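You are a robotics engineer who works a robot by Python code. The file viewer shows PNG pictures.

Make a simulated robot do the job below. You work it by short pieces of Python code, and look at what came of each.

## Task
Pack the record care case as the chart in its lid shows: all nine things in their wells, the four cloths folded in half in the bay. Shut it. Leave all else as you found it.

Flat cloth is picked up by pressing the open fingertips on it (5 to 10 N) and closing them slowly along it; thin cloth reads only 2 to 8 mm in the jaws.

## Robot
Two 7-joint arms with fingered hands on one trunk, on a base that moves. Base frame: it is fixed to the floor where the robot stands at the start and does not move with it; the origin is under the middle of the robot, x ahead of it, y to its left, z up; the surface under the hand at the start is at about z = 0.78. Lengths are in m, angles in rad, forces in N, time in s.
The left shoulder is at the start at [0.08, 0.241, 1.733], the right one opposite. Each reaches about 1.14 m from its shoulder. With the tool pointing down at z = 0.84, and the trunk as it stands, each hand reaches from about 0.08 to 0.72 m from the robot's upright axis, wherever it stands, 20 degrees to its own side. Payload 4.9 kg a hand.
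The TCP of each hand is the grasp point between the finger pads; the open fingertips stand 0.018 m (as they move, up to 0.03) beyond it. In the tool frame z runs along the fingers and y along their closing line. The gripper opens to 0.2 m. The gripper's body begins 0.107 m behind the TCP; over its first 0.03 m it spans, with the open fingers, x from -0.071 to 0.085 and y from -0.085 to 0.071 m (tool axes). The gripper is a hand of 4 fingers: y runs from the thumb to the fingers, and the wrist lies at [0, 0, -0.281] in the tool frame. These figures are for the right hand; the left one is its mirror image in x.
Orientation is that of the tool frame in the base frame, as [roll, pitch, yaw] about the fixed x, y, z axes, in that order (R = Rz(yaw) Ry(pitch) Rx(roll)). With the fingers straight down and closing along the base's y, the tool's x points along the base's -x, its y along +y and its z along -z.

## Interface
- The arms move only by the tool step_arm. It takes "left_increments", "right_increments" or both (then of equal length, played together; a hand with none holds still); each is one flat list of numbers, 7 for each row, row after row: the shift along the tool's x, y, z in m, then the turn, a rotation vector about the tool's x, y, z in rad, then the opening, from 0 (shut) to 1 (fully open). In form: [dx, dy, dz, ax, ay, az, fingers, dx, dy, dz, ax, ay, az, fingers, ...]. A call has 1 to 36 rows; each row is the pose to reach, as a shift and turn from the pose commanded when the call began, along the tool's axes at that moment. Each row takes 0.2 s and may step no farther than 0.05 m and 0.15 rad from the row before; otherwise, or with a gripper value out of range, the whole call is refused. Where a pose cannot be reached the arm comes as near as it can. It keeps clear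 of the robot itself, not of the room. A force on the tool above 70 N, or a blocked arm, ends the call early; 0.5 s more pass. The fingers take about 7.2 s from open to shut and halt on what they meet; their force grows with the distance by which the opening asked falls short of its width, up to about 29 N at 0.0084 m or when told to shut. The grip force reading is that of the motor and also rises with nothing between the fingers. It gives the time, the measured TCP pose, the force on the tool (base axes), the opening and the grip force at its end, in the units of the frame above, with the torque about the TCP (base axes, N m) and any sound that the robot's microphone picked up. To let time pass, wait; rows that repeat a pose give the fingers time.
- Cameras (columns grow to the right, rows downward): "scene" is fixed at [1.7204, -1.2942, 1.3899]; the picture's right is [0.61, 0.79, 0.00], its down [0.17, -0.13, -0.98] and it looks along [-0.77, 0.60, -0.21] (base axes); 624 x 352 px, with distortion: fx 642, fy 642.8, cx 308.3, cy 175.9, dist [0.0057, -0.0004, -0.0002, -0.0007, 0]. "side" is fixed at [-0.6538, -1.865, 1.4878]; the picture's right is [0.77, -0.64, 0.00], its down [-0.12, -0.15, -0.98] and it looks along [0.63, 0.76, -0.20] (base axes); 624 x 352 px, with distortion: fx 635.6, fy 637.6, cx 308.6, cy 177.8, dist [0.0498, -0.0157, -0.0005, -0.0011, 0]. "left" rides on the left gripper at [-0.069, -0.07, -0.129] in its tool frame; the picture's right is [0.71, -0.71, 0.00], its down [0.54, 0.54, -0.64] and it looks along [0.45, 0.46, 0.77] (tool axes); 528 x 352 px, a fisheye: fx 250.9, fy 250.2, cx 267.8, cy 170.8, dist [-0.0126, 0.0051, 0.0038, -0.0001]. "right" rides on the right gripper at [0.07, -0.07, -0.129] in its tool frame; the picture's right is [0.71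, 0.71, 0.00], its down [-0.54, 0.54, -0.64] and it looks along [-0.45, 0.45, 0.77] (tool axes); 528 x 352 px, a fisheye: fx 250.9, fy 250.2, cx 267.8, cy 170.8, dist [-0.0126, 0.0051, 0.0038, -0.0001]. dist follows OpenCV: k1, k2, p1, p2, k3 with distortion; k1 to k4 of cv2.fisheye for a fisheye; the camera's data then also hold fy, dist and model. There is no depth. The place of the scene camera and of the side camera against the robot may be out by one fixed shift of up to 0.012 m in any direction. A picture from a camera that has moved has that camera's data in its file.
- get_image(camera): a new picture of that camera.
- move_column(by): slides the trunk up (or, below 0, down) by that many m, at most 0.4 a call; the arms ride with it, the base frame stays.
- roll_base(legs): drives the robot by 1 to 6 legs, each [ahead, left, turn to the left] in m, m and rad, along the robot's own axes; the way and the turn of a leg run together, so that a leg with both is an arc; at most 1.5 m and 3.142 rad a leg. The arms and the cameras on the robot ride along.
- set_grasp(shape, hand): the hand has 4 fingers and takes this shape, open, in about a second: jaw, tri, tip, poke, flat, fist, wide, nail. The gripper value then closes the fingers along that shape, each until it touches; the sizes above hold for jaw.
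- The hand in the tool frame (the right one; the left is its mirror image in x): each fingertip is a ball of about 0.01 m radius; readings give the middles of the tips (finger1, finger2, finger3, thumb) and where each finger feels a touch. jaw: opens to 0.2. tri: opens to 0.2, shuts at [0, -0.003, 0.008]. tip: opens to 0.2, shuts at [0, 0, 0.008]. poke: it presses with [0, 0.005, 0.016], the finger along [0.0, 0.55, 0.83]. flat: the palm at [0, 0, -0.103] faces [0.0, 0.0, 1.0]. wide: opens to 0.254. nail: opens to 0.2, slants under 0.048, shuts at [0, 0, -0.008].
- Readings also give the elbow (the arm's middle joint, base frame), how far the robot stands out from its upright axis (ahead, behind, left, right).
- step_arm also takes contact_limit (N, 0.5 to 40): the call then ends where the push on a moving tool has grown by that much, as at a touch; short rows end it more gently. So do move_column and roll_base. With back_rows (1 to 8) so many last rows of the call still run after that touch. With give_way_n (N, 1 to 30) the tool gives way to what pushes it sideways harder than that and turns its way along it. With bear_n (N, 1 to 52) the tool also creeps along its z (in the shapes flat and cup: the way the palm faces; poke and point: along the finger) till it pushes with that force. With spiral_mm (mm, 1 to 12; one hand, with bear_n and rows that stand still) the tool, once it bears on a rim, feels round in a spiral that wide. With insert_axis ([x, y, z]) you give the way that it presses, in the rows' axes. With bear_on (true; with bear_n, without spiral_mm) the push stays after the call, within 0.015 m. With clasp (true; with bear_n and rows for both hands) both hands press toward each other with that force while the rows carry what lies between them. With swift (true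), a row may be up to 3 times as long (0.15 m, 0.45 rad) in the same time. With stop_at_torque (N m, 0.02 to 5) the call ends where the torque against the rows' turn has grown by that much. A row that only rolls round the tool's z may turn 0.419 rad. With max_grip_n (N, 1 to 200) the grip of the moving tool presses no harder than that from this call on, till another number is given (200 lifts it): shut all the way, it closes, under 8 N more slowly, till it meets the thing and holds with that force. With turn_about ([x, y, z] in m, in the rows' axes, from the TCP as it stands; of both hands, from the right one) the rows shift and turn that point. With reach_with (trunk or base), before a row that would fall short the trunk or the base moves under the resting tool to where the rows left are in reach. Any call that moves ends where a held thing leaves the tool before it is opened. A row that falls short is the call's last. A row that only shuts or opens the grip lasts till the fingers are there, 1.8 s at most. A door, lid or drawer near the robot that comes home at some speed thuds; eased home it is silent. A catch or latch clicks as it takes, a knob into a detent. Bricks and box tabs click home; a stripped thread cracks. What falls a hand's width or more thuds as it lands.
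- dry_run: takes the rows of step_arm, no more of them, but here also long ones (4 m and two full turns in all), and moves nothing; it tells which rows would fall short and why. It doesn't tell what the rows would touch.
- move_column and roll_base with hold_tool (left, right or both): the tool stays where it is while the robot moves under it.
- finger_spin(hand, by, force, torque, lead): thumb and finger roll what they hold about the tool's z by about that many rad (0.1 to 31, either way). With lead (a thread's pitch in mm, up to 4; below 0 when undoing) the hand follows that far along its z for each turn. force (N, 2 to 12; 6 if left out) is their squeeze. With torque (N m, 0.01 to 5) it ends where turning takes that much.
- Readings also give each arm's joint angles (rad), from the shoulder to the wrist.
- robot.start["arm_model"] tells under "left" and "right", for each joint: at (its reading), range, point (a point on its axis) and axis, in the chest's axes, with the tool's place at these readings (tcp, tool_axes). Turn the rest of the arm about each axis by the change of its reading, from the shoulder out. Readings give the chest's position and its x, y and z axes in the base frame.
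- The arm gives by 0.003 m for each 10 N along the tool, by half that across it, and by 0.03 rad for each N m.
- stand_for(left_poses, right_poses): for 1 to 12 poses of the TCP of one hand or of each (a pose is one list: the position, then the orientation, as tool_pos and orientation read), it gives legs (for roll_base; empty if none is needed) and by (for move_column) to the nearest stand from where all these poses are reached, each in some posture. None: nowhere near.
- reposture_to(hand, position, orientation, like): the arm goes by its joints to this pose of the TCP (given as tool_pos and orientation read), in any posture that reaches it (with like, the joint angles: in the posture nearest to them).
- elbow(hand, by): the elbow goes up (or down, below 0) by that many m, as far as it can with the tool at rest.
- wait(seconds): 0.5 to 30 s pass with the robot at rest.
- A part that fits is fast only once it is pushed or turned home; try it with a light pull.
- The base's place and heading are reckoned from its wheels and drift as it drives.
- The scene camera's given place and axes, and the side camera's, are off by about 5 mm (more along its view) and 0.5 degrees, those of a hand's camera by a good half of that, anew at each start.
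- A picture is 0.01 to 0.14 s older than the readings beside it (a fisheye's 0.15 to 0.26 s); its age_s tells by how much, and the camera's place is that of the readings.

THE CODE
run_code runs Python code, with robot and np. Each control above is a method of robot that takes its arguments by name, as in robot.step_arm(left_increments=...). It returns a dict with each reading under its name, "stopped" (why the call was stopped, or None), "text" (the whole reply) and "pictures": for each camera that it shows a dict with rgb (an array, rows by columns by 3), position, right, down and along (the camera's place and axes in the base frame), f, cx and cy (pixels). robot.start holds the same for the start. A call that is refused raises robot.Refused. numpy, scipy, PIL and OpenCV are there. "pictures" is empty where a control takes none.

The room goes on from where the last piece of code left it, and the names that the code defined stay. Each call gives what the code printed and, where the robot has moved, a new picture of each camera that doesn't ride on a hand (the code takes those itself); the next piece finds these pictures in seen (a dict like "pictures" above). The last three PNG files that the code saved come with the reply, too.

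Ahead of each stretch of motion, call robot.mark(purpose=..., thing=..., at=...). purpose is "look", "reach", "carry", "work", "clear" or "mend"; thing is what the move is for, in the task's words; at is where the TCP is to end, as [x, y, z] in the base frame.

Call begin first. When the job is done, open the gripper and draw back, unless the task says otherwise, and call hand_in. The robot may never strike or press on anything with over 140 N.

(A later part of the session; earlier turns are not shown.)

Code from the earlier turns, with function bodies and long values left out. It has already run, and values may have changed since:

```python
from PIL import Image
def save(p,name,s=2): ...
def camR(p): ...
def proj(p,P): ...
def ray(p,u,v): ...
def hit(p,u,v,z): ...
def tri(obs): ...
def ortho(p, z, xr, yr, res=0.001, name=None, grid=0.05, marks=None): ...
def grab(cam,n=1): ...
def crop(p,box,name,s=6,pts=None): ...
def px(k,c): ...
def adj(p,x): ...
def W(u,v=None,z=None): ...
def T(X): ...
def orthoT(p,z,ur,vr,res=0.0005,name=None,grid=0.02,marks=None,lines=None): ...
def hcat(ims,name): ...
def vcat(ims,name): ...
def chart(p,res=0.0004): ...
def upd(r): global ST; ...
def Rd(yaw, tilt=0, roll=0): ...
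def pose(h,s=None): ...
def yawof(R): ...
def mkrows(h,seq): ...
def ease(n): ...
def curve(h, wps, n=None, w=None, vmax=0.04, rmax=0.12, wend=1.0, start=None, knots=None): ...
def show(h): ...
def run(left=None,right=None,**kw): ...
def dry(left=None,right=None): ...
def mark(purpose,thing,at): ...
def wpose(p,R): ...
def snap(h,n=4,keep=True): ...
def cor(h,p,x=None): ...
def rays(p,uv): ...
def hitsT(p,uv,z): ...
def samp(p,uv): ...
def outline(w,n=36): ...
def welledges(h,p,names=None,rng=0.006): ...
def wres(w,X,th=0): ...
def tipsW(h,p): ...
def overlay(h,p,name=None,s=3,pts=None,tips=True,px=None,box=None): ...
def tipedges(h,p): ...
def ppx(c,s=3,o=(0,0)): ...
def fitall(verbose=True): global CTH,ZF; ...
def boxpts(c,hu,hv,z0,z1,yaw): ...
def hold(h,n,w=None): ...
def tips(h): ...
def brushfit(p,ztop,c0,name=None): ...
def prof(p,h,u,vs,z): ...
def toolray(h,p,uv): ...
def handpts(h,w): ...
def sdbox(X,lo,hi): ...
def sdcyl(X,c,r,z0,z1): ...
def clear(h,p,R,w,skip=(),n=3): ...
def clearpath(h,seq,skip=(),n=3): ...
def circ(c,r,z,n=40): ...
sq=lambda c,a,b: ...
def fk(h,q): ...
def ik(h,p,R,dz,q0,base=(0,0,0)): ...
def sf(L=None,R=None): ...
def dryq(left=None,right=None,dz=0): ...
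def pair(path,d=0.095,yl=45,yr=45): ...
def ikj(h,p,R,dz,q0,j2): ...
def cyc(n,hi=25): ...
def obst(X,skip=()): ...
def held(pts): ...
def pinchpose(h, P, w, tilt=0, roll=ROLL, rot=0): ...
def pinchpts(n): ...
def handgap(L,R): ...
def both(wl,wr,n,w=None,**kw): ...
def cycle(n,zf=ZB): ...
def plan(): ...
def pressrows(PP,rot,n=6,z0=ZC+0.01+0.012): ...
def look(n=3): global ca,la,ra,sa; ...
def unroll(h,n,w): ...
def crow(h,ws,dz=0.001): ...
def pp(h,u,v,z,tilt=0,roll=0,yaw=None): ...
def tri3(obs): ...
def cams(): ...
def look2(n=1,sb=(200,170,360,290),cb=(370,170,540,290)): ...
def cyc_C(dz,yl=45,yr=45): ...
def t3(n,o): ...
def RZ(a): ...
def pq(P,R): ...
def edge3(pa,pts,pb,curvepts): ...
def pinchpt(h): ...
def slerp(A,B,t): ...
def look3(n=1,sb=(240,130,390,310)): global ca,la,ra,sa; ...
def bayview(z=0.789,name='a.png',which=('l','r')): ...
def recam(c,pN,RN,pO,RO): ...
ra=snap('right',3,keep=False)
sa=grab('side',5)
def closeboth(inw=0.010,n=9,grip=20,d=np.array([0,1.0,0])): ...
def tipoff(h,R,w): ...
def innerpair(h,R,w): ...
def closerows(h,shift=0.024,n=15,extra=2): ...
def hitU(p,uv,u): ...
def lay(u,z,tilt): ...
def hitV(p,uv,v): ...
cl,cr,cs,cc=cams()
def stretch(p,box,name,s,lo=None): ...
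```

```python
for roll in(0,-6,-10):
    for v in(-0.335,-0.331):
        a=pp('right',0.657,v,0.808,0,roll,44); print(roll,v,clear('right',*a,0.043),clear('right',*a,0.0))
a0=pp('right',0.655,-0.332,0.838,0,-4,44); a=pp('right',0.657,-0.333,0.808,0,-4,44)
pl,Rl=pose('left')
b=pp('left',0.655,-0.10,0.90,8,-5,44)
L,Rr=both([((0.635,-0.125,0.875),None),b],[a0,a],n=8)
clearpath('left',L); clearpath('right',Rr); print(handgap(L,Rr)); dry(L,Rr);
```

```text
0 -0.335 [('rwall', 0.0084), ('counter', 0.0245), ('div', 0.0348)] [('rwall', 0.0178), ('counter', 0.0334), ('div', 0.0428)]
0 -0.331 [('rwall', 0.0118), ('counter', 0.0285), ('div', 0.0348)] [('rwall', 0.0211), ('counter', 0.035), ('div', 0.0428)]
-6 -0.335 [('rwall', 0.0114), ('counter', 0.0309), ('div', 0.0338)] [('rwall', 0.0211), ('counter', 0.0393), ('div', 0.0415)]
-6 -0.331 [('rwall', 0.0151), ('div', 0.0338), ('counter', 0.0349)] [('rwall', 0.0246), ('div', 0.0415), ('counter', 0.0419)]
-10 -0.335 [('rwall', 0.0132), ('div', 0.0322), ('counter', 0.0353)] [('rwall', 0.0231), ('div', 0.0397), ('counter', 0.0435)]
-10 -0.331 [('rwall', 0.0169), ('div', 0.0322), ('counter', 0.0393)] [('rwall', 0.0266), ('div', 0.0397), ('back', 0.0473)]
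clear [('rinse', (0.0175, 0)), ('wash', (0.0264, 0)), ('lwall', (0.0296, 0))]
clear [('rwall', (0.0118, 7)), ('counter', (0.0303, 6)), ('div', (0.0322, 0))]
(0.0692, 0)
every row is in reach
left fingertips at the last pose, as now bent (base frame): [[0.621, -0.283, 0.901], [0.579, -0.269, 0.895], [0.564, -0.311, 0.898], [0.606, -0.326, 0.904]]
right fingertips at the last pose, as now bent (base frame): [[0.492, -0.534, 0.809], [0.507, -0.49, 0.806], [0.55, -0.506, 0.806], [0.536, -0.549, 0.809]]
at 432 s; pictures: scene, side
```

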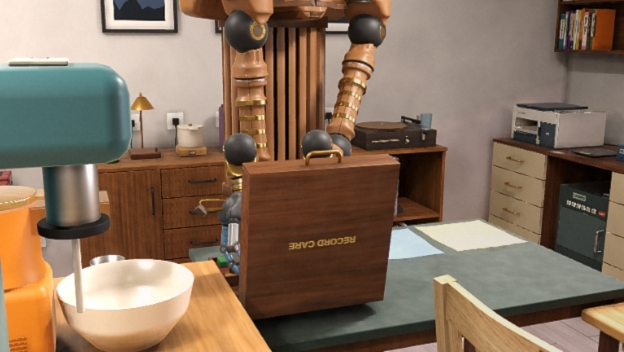

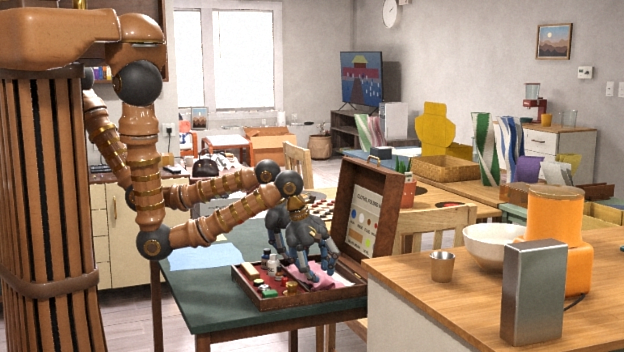

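```python
a0=pp('right',0.655,-0.332,0.838,0,0,44); a=pp('right',0.658,-0.333,0.808,0,0,44)
L,Rr=both([((0.635,-0.125,0.875),None),b],[a0,a],n=8)
mark('mend','pink cloth',a[0])
run(L,Rr)
robot.wait(seconds=0.5)
look3(1,sb=(275,245,365,300))
```

```text
t 433.6 stopped: None ["left joints allow a turn about the tool's z of: [6.283, -0.873]", "right joints allow a turn about the tool's z of: [5.585, -1.396]"]
left T [ 0.654  -0.0996  0.9078] yaw 43.9 z [ 0.134 -0.086 -0.987] w 0.0437 gf 0.1 F [ 0.7 -0.8  1.7] tq [0.26 0.02 0.  ] q [-1.072, 0.661, 0.429, 1.342, -0.236, -1.785, 2.651]
right T [ 0.6578 -0.333   0.8156] yaw 43.8 z [-0.005  0.001 -1.   ] w 0.0451 gf 0.0 F [-0.3  0.4  2.8] tq [-0.01  0.04 -0.15] q [1.435, 0.335, -1.075, 1.792, 0.312, -1.939, -2.288]
at 434 s; pictures: scene, side, a.png, b.png, c.png
```

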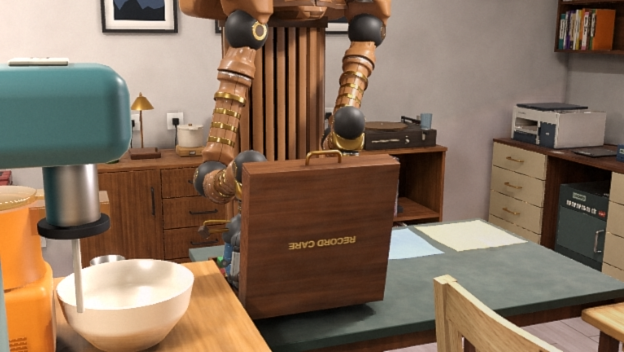

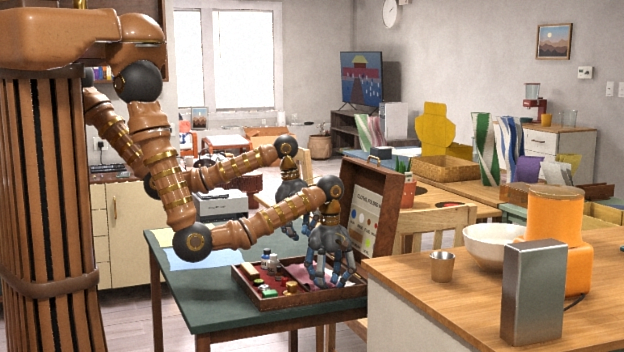

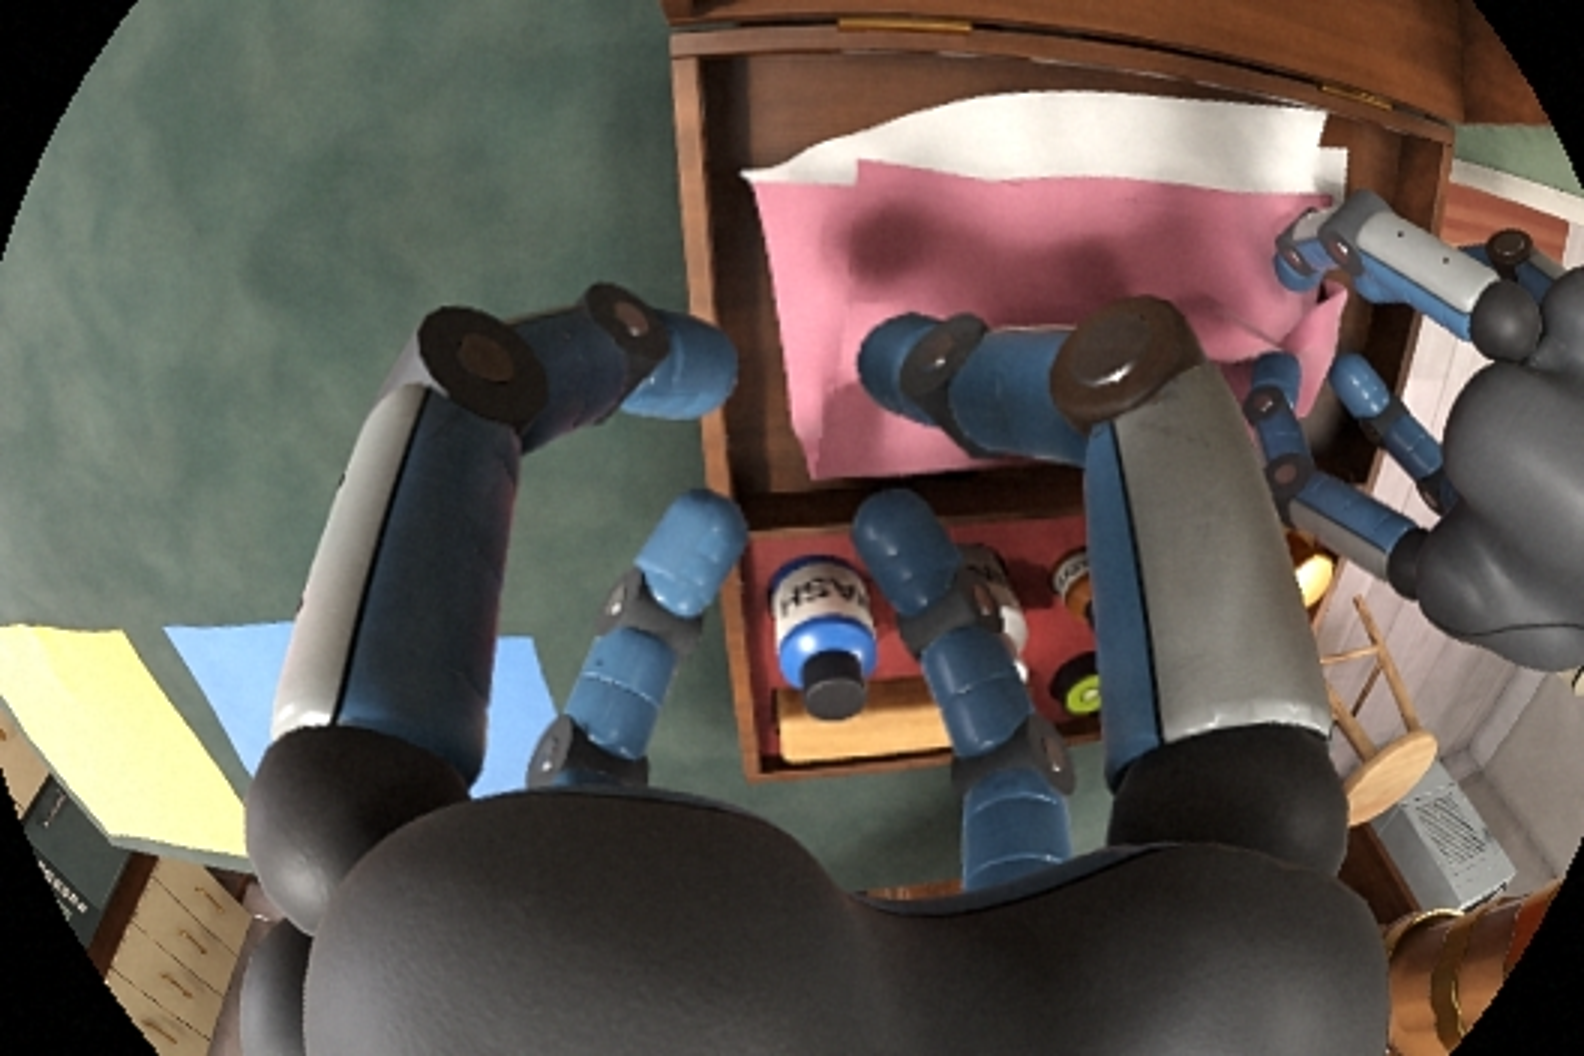

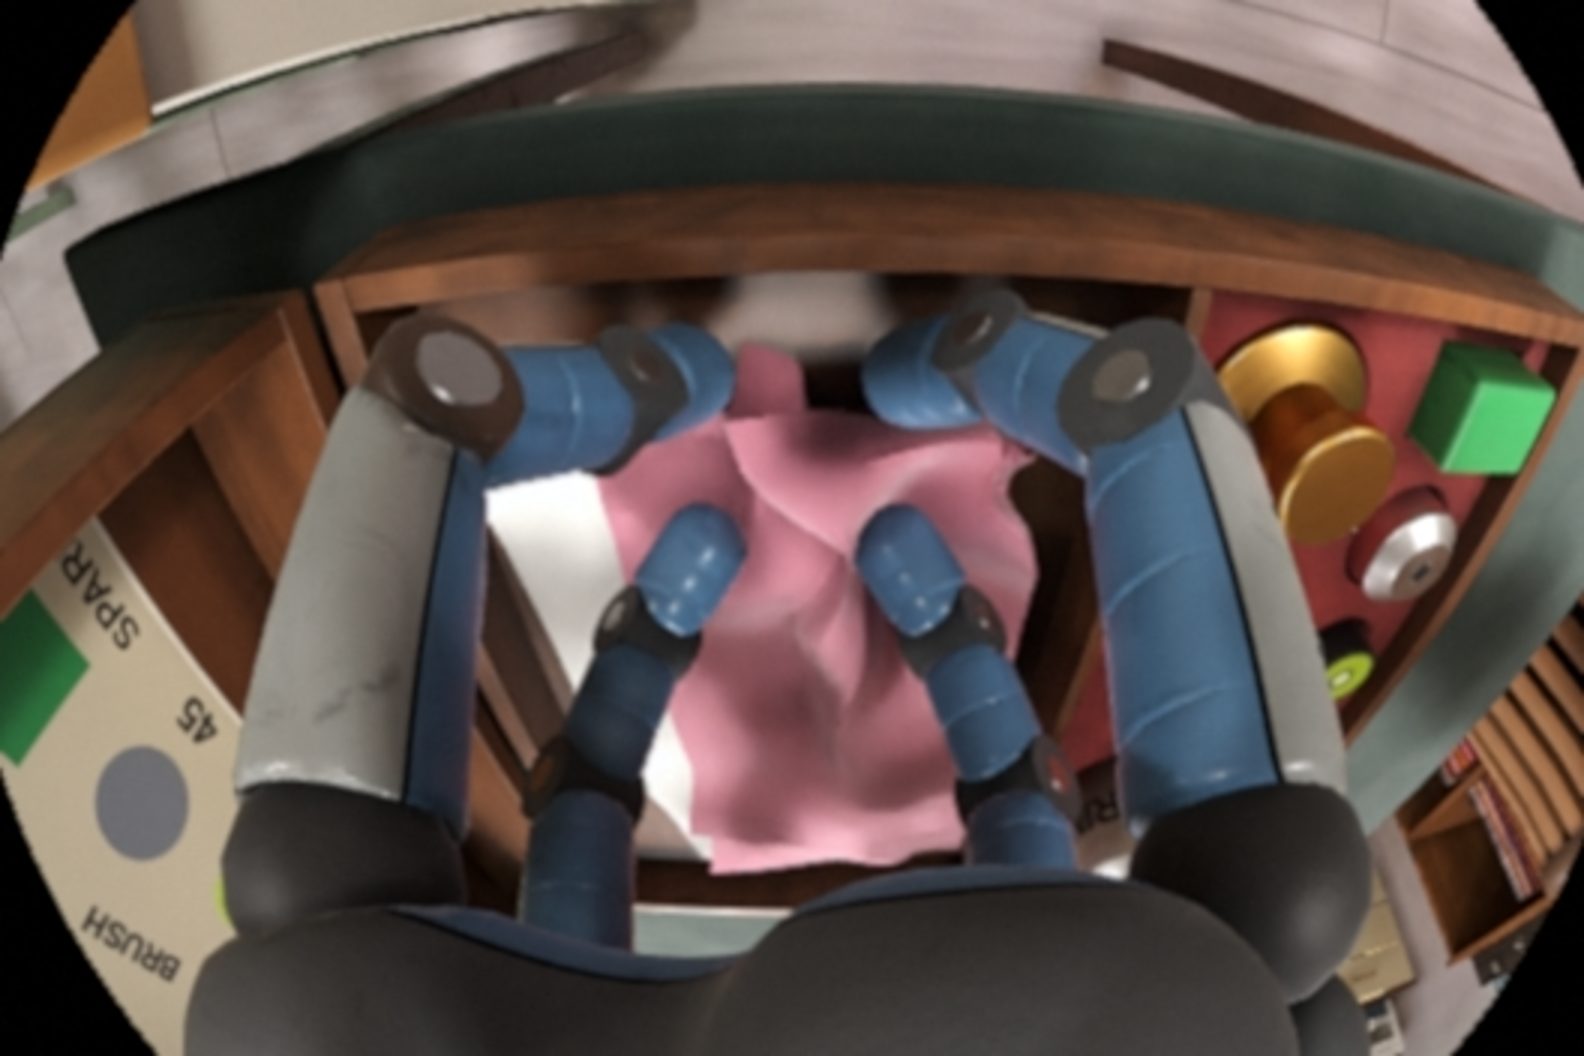

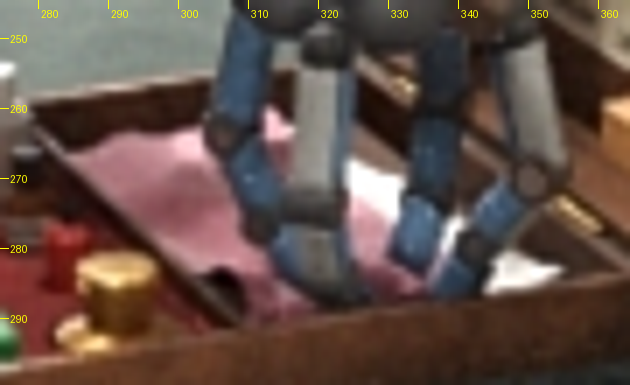

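```python
r=run(None,hold('right',2,0.0),max_grip_n=8)
print(tips('right').round(4))
pr,Rr_=pose('right')
r=run(None,curve('right',[(pr+[0.002,0,0.025],Rr_)],n=4))
robot.wait(seconds=0.5)
look3(1,sb=(275,245,365,300)); crop(sa,(275,245,365,300),'c.png',16)
```

```text
t 436.7 stopped: None ["right joints allow a turn about the tool's z of: [5.585, -1.396]"]
right T [ 0.6579 -0.3333  0.8163] yaw 43.8 z [-0.003 -0.001 -1.   ] w 0.0 gf 8.1 F [-0.4 -0.6  4.1] tq [ 0.01 -0.04 -0.17] q [1.435, 0.335, -1.075, 1.794, 0.311, -1.941, -2.288]
tips [[0.0134, 0.0007, 0.0097], [-0.0004, 0.014, 0.0108], [-0.0114, -0.0014, 0.0104], [-0.0004, -0.0115, 0.0099]]
[[ 0.6477 -0.3421  0.8066]
 [ 0.6485 -0.3229  0.8055]
 [ 0.6671 -0.3264  0.8059]
 [ 0.6661 -0.3413  0.8064]]
t 437.8 stopped: None ["right joints allow a turn about the tool's z of: [5.236, -1.396]"]
right T [ 0.6599 -0.3333  0.8404] yaw 43.8 z [-0.003 -0.001 -1.   ] w 0.0 gf 8.1 F [-0.6  0.9 -0.5] tq [-0.06 -0.06 -0.2 ] q [1.412, 0.361, -1.056, 1.827, 0.339, -1.988, -2.264]
at 441 s; pictures: scene, side, a.png, b.png, c.png
```

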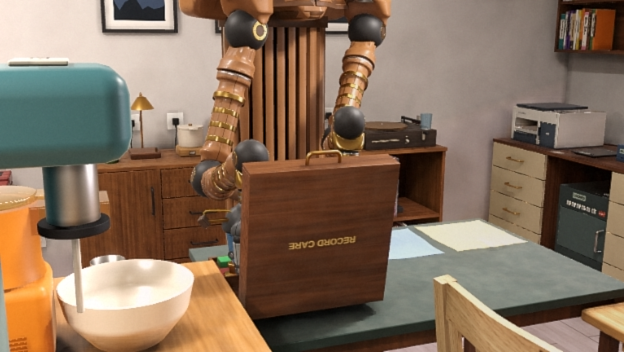

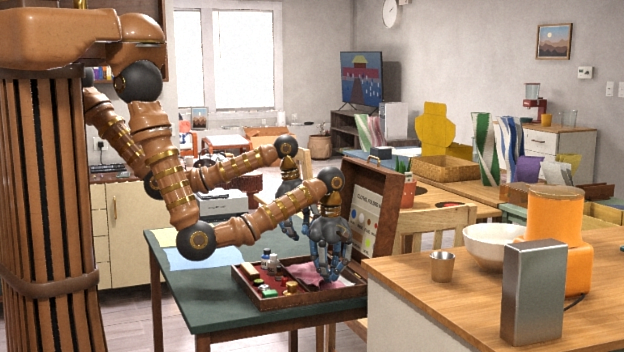

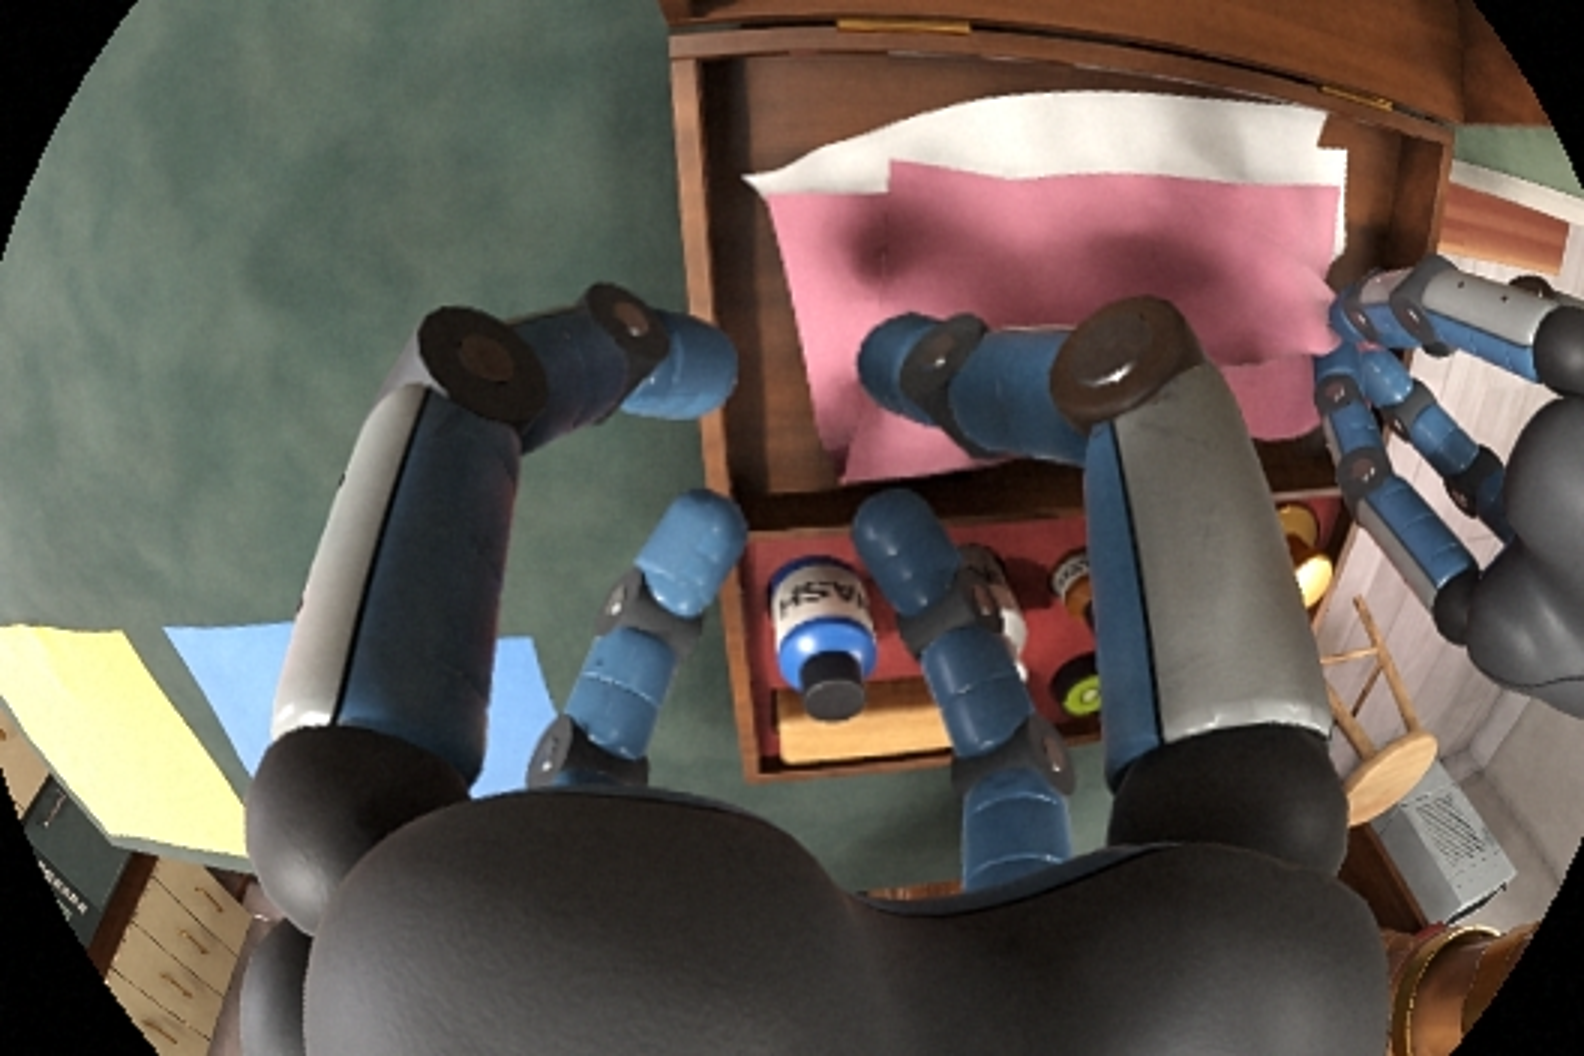

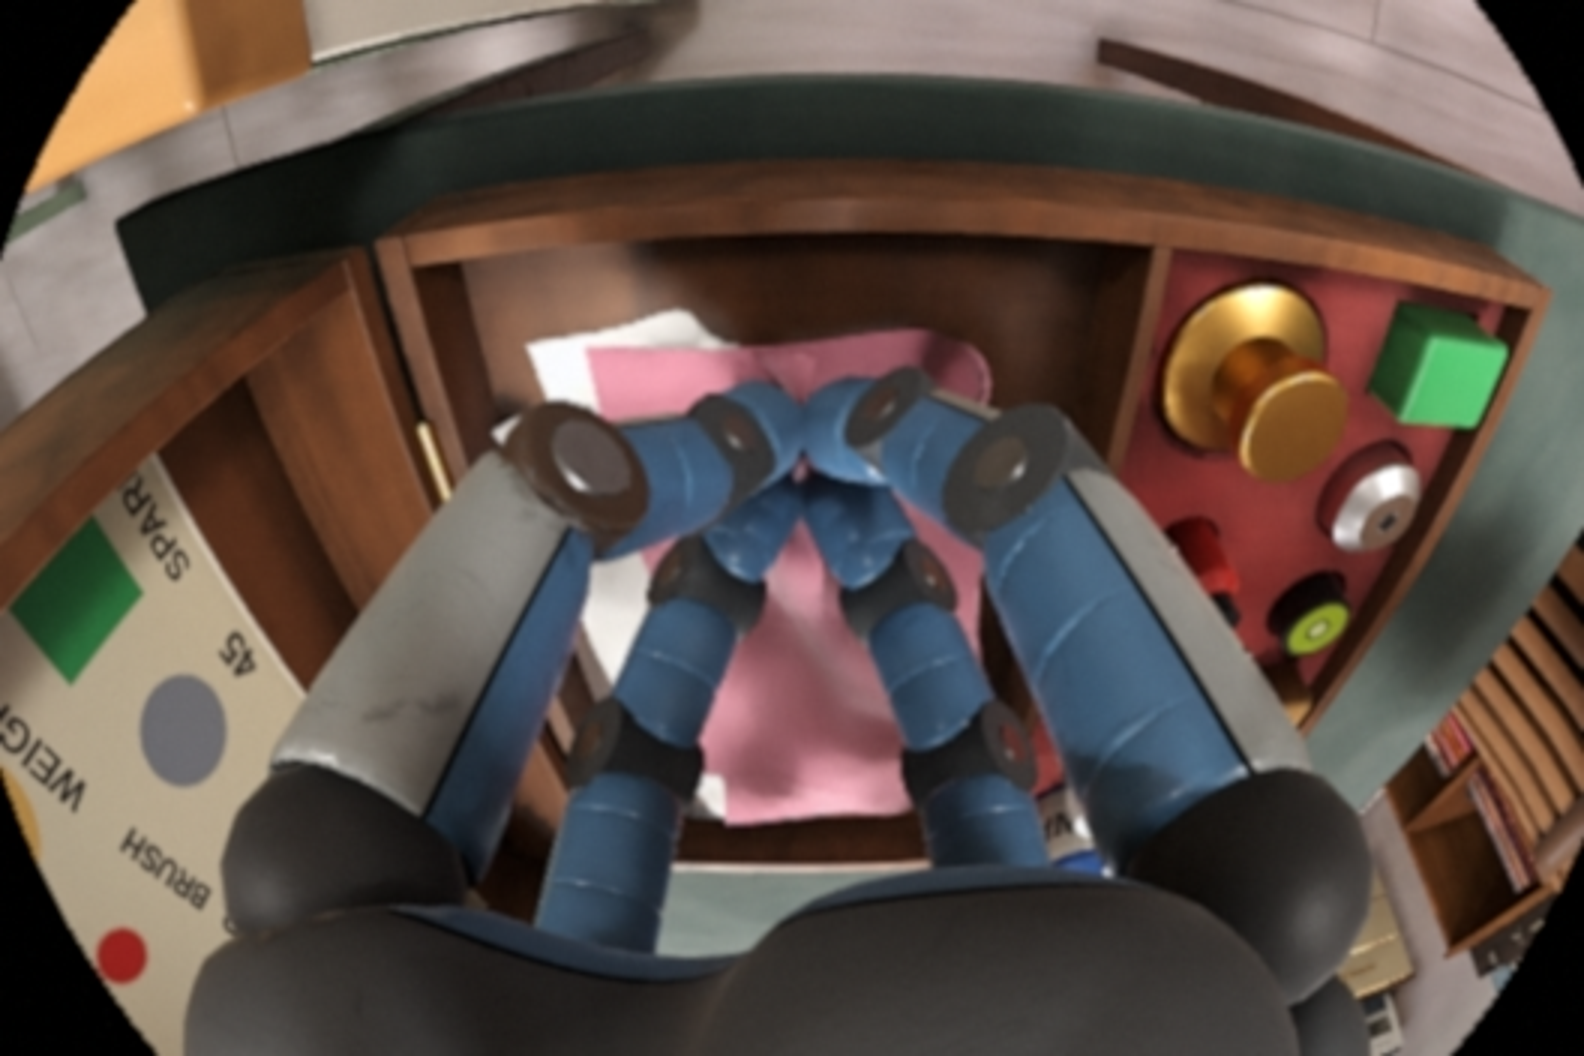

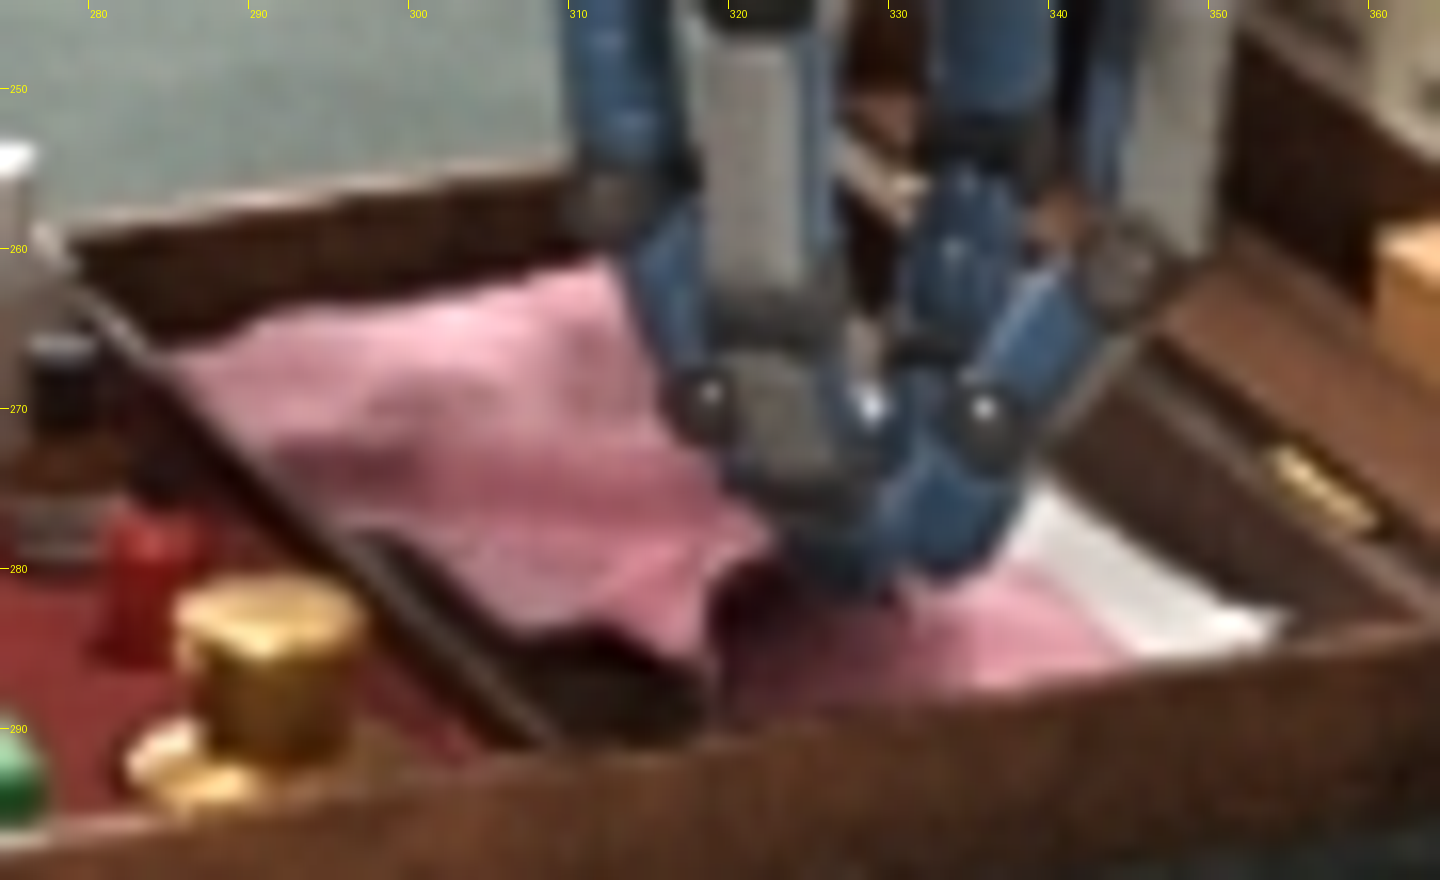

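```python
a=pp('right',0.671,-0.322,0.838,18,0,44)
Rr=curve('right',[a],n=4)
Rr+=[(a[0]+[0.004*i,0,0.001*i],a[1],0.05/0.2) for i in range(1,5)]+[(a[0]+[0.016,0,0.004],a[1],0.05/0.2)]
clearpath('right',Rr); dry(None,Rr)
run(None,Rr)
robot.wait(seconds=0.5)
look3(1,sb=(275,245,365,300)); crop(sa,(275,245,365,300),'c.png',16)
```

```text
clear [('rwall', (0.0301, 4)), ('counter', (0.0361, 4)), ('back', (0.0401, 7))]
every row is in reach
right fingertips at the last pose, as now bent (base frame): [[0.543, -0.523, 0.837], [0.549, -0.506, 0.836], [0.564, -0.514, 0.843], [0.559, -0.529, 0.843]]
t 447.0 stopped: None ["right joints allow a turn about the tool's z of: [5.411, -2.269]"]
right T [ 0.6843 -0.3213  0.8494] yaw 45.7 z [ 0.308  0.004 -0.951] w 0.0518 gf 0.1 F [-1.   0.5 -0.4] tq [-0.03 -0.23 -0.2 ] q [1.527, 0.138, -1.035, 1.988, 0.173, -1.74, -2.45]
at 447 s; pictures: scene, side, a.png, b.png, c.png
```

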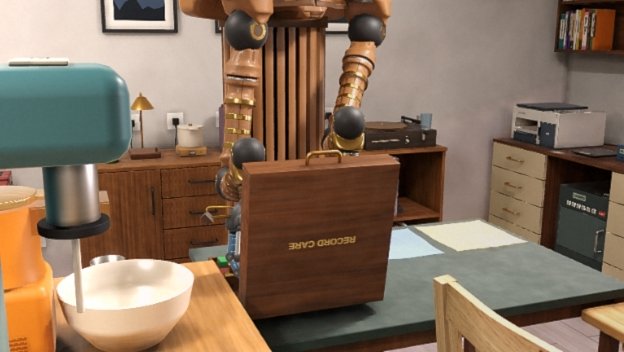

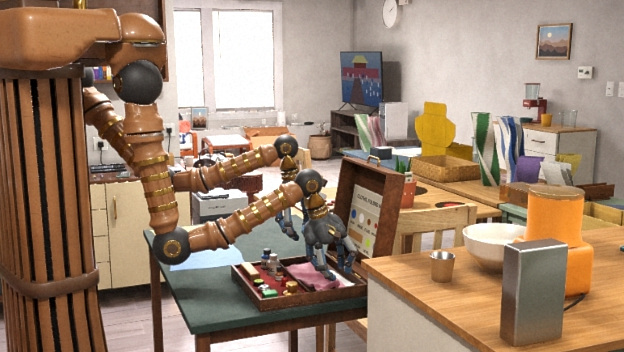

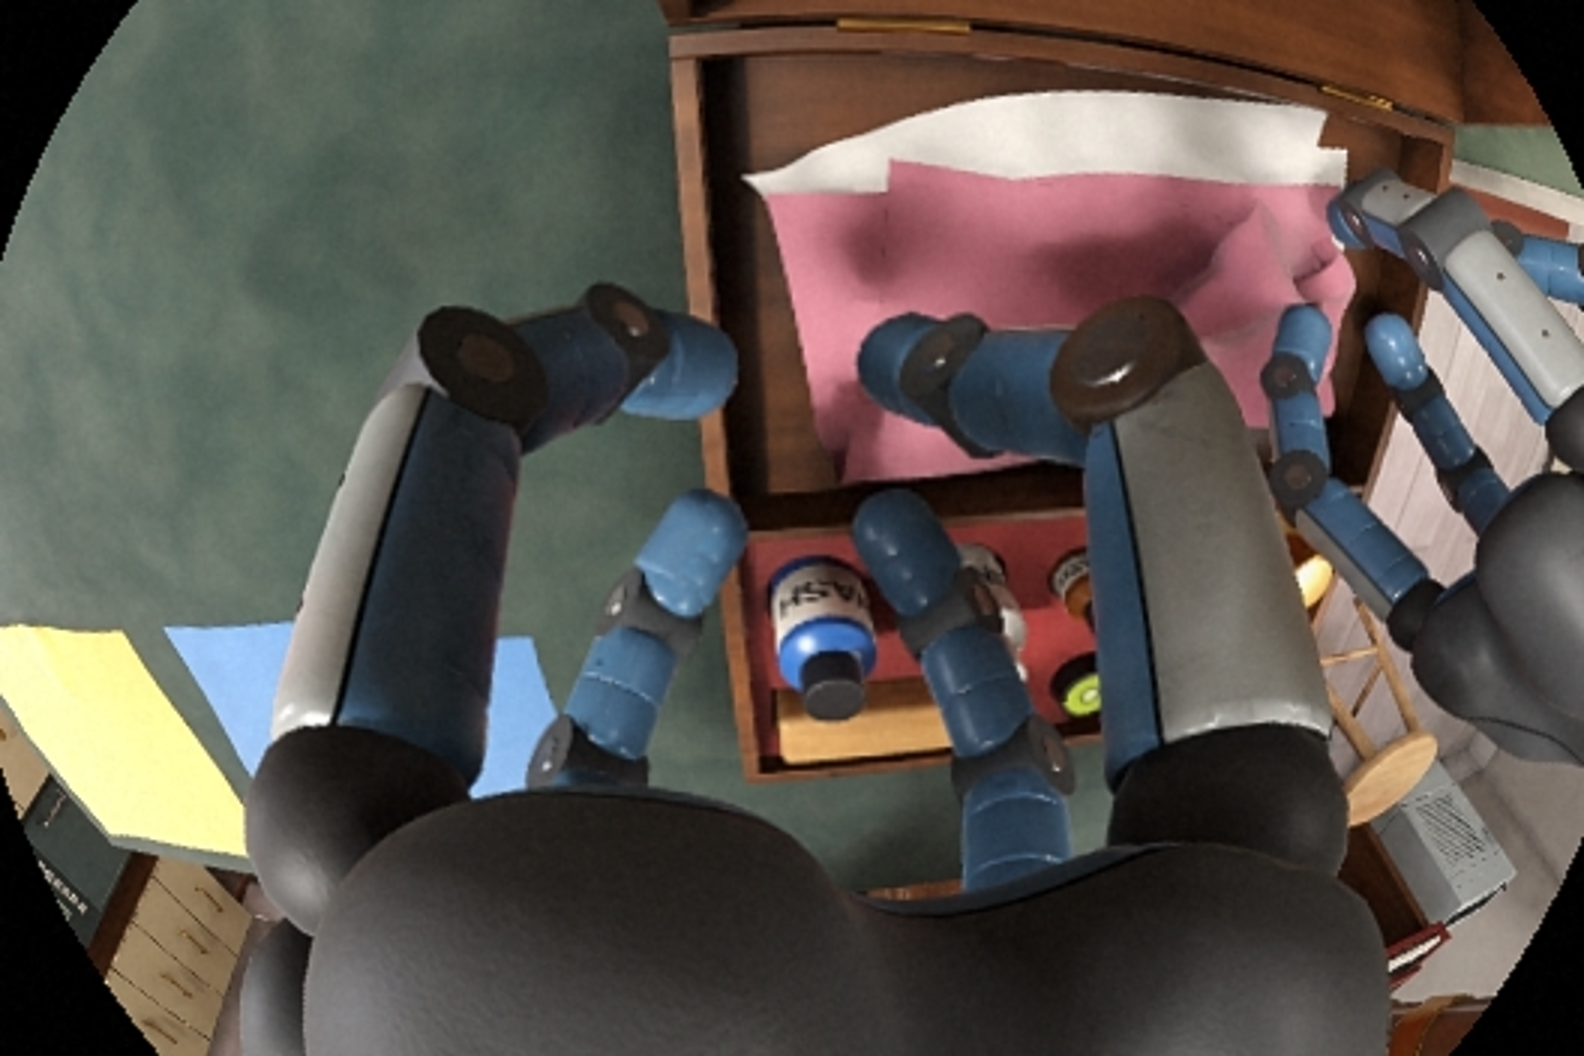

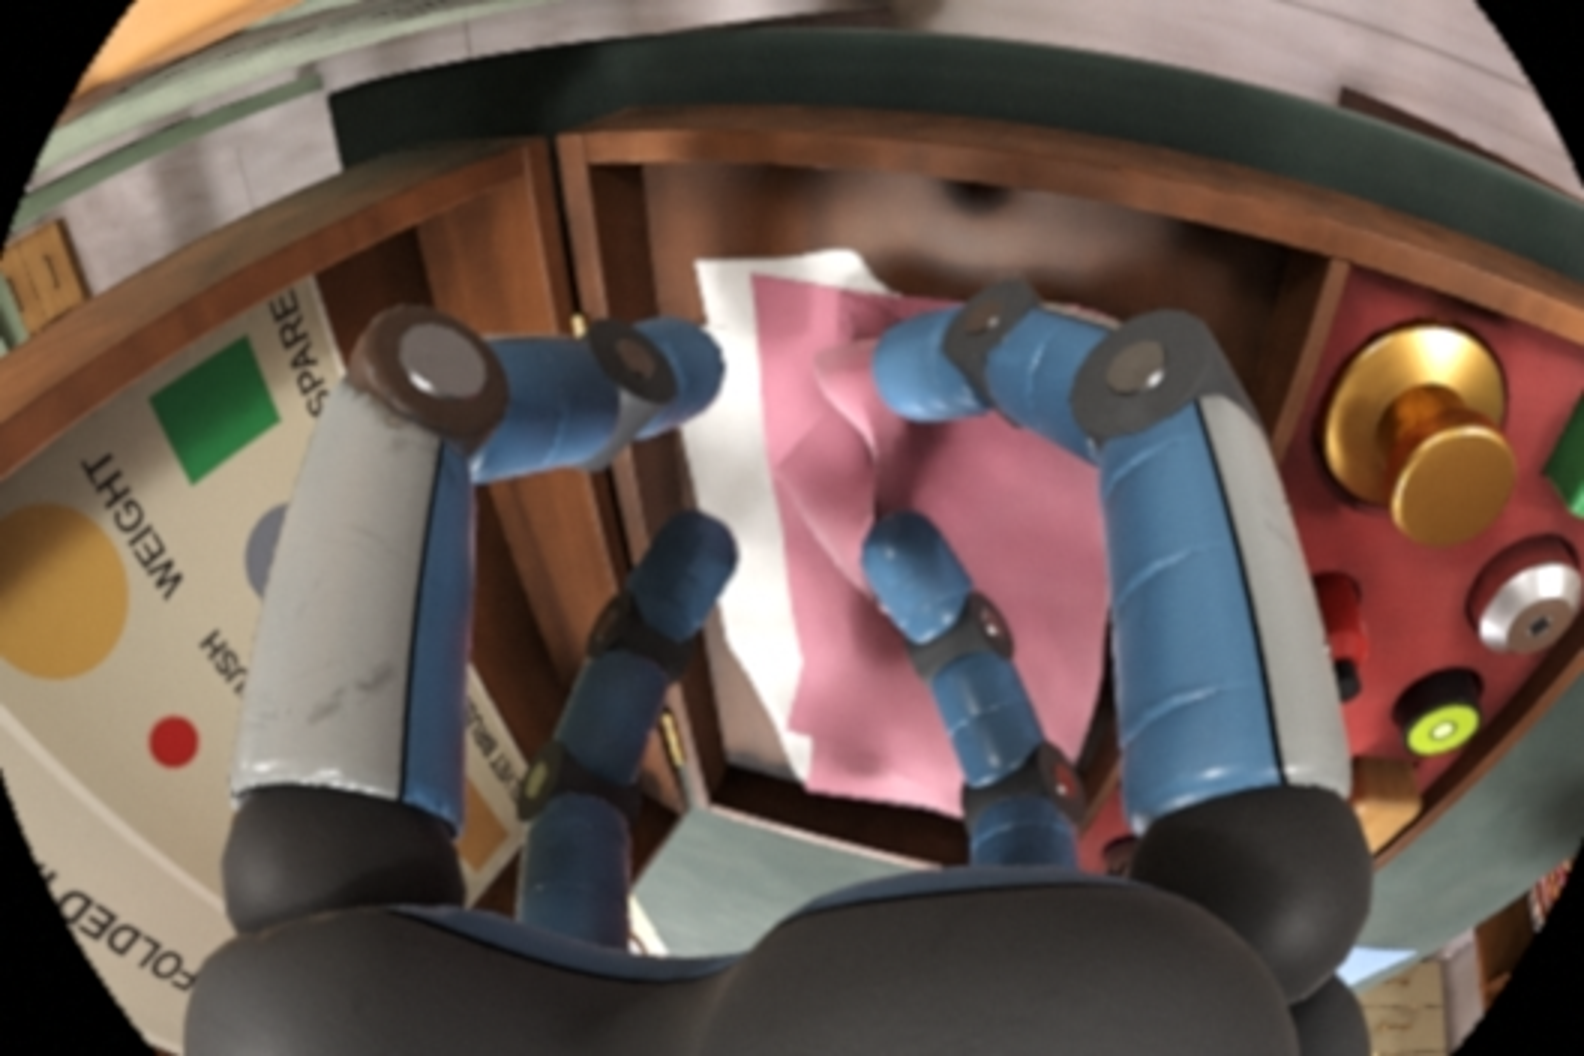

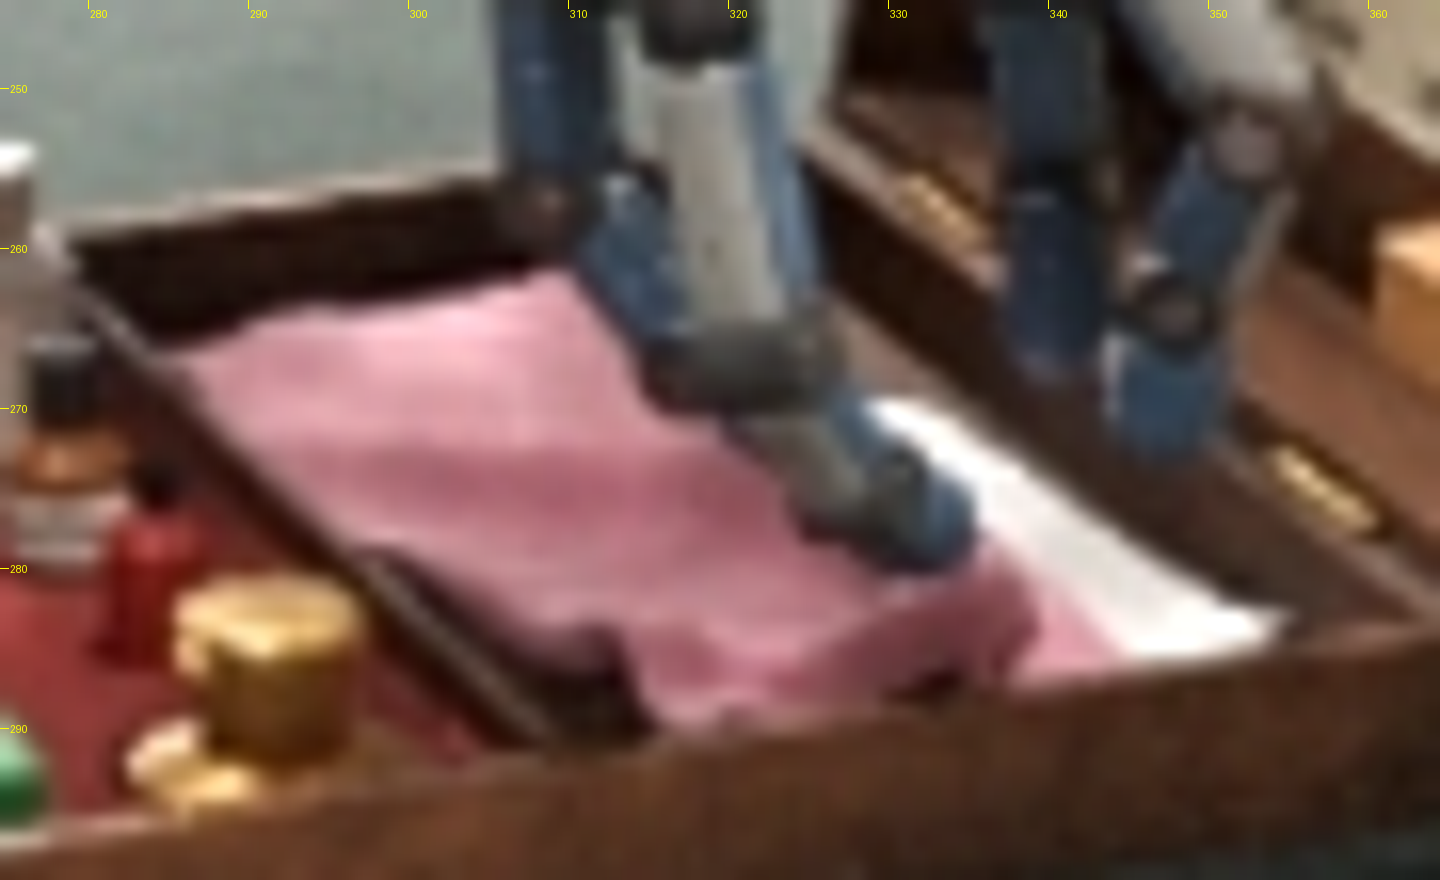

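```python
look3(3,sb=(275,245,365,300))
cl,cr,cs,cc=cams()
bayview(0.80,'a.png')
stretch(la,(370,45,470,150),'t1.png',9); stretch(ra,(235,80,335,215),'t2.png',7)
hcat([Image.open('t1.png'),Image.open('t2.png')],'b.png')
crop(la,(370,45,470,150),'t1.png',9); crop(ra,(235,80,335,215),'t2.png',7)
hcat([Image.open('t1.png'),Image.open('t2.png')],'c.png')
import os; os.remove('t1.png'); os.remove('t2.png')
Image.open('a.png').save('a.png'); Image.open('b.png').save('b.png'); Image.open('c.png').save('c.png')
```

```text
at 447 s; pictures: a.png, b.png, c.png
```

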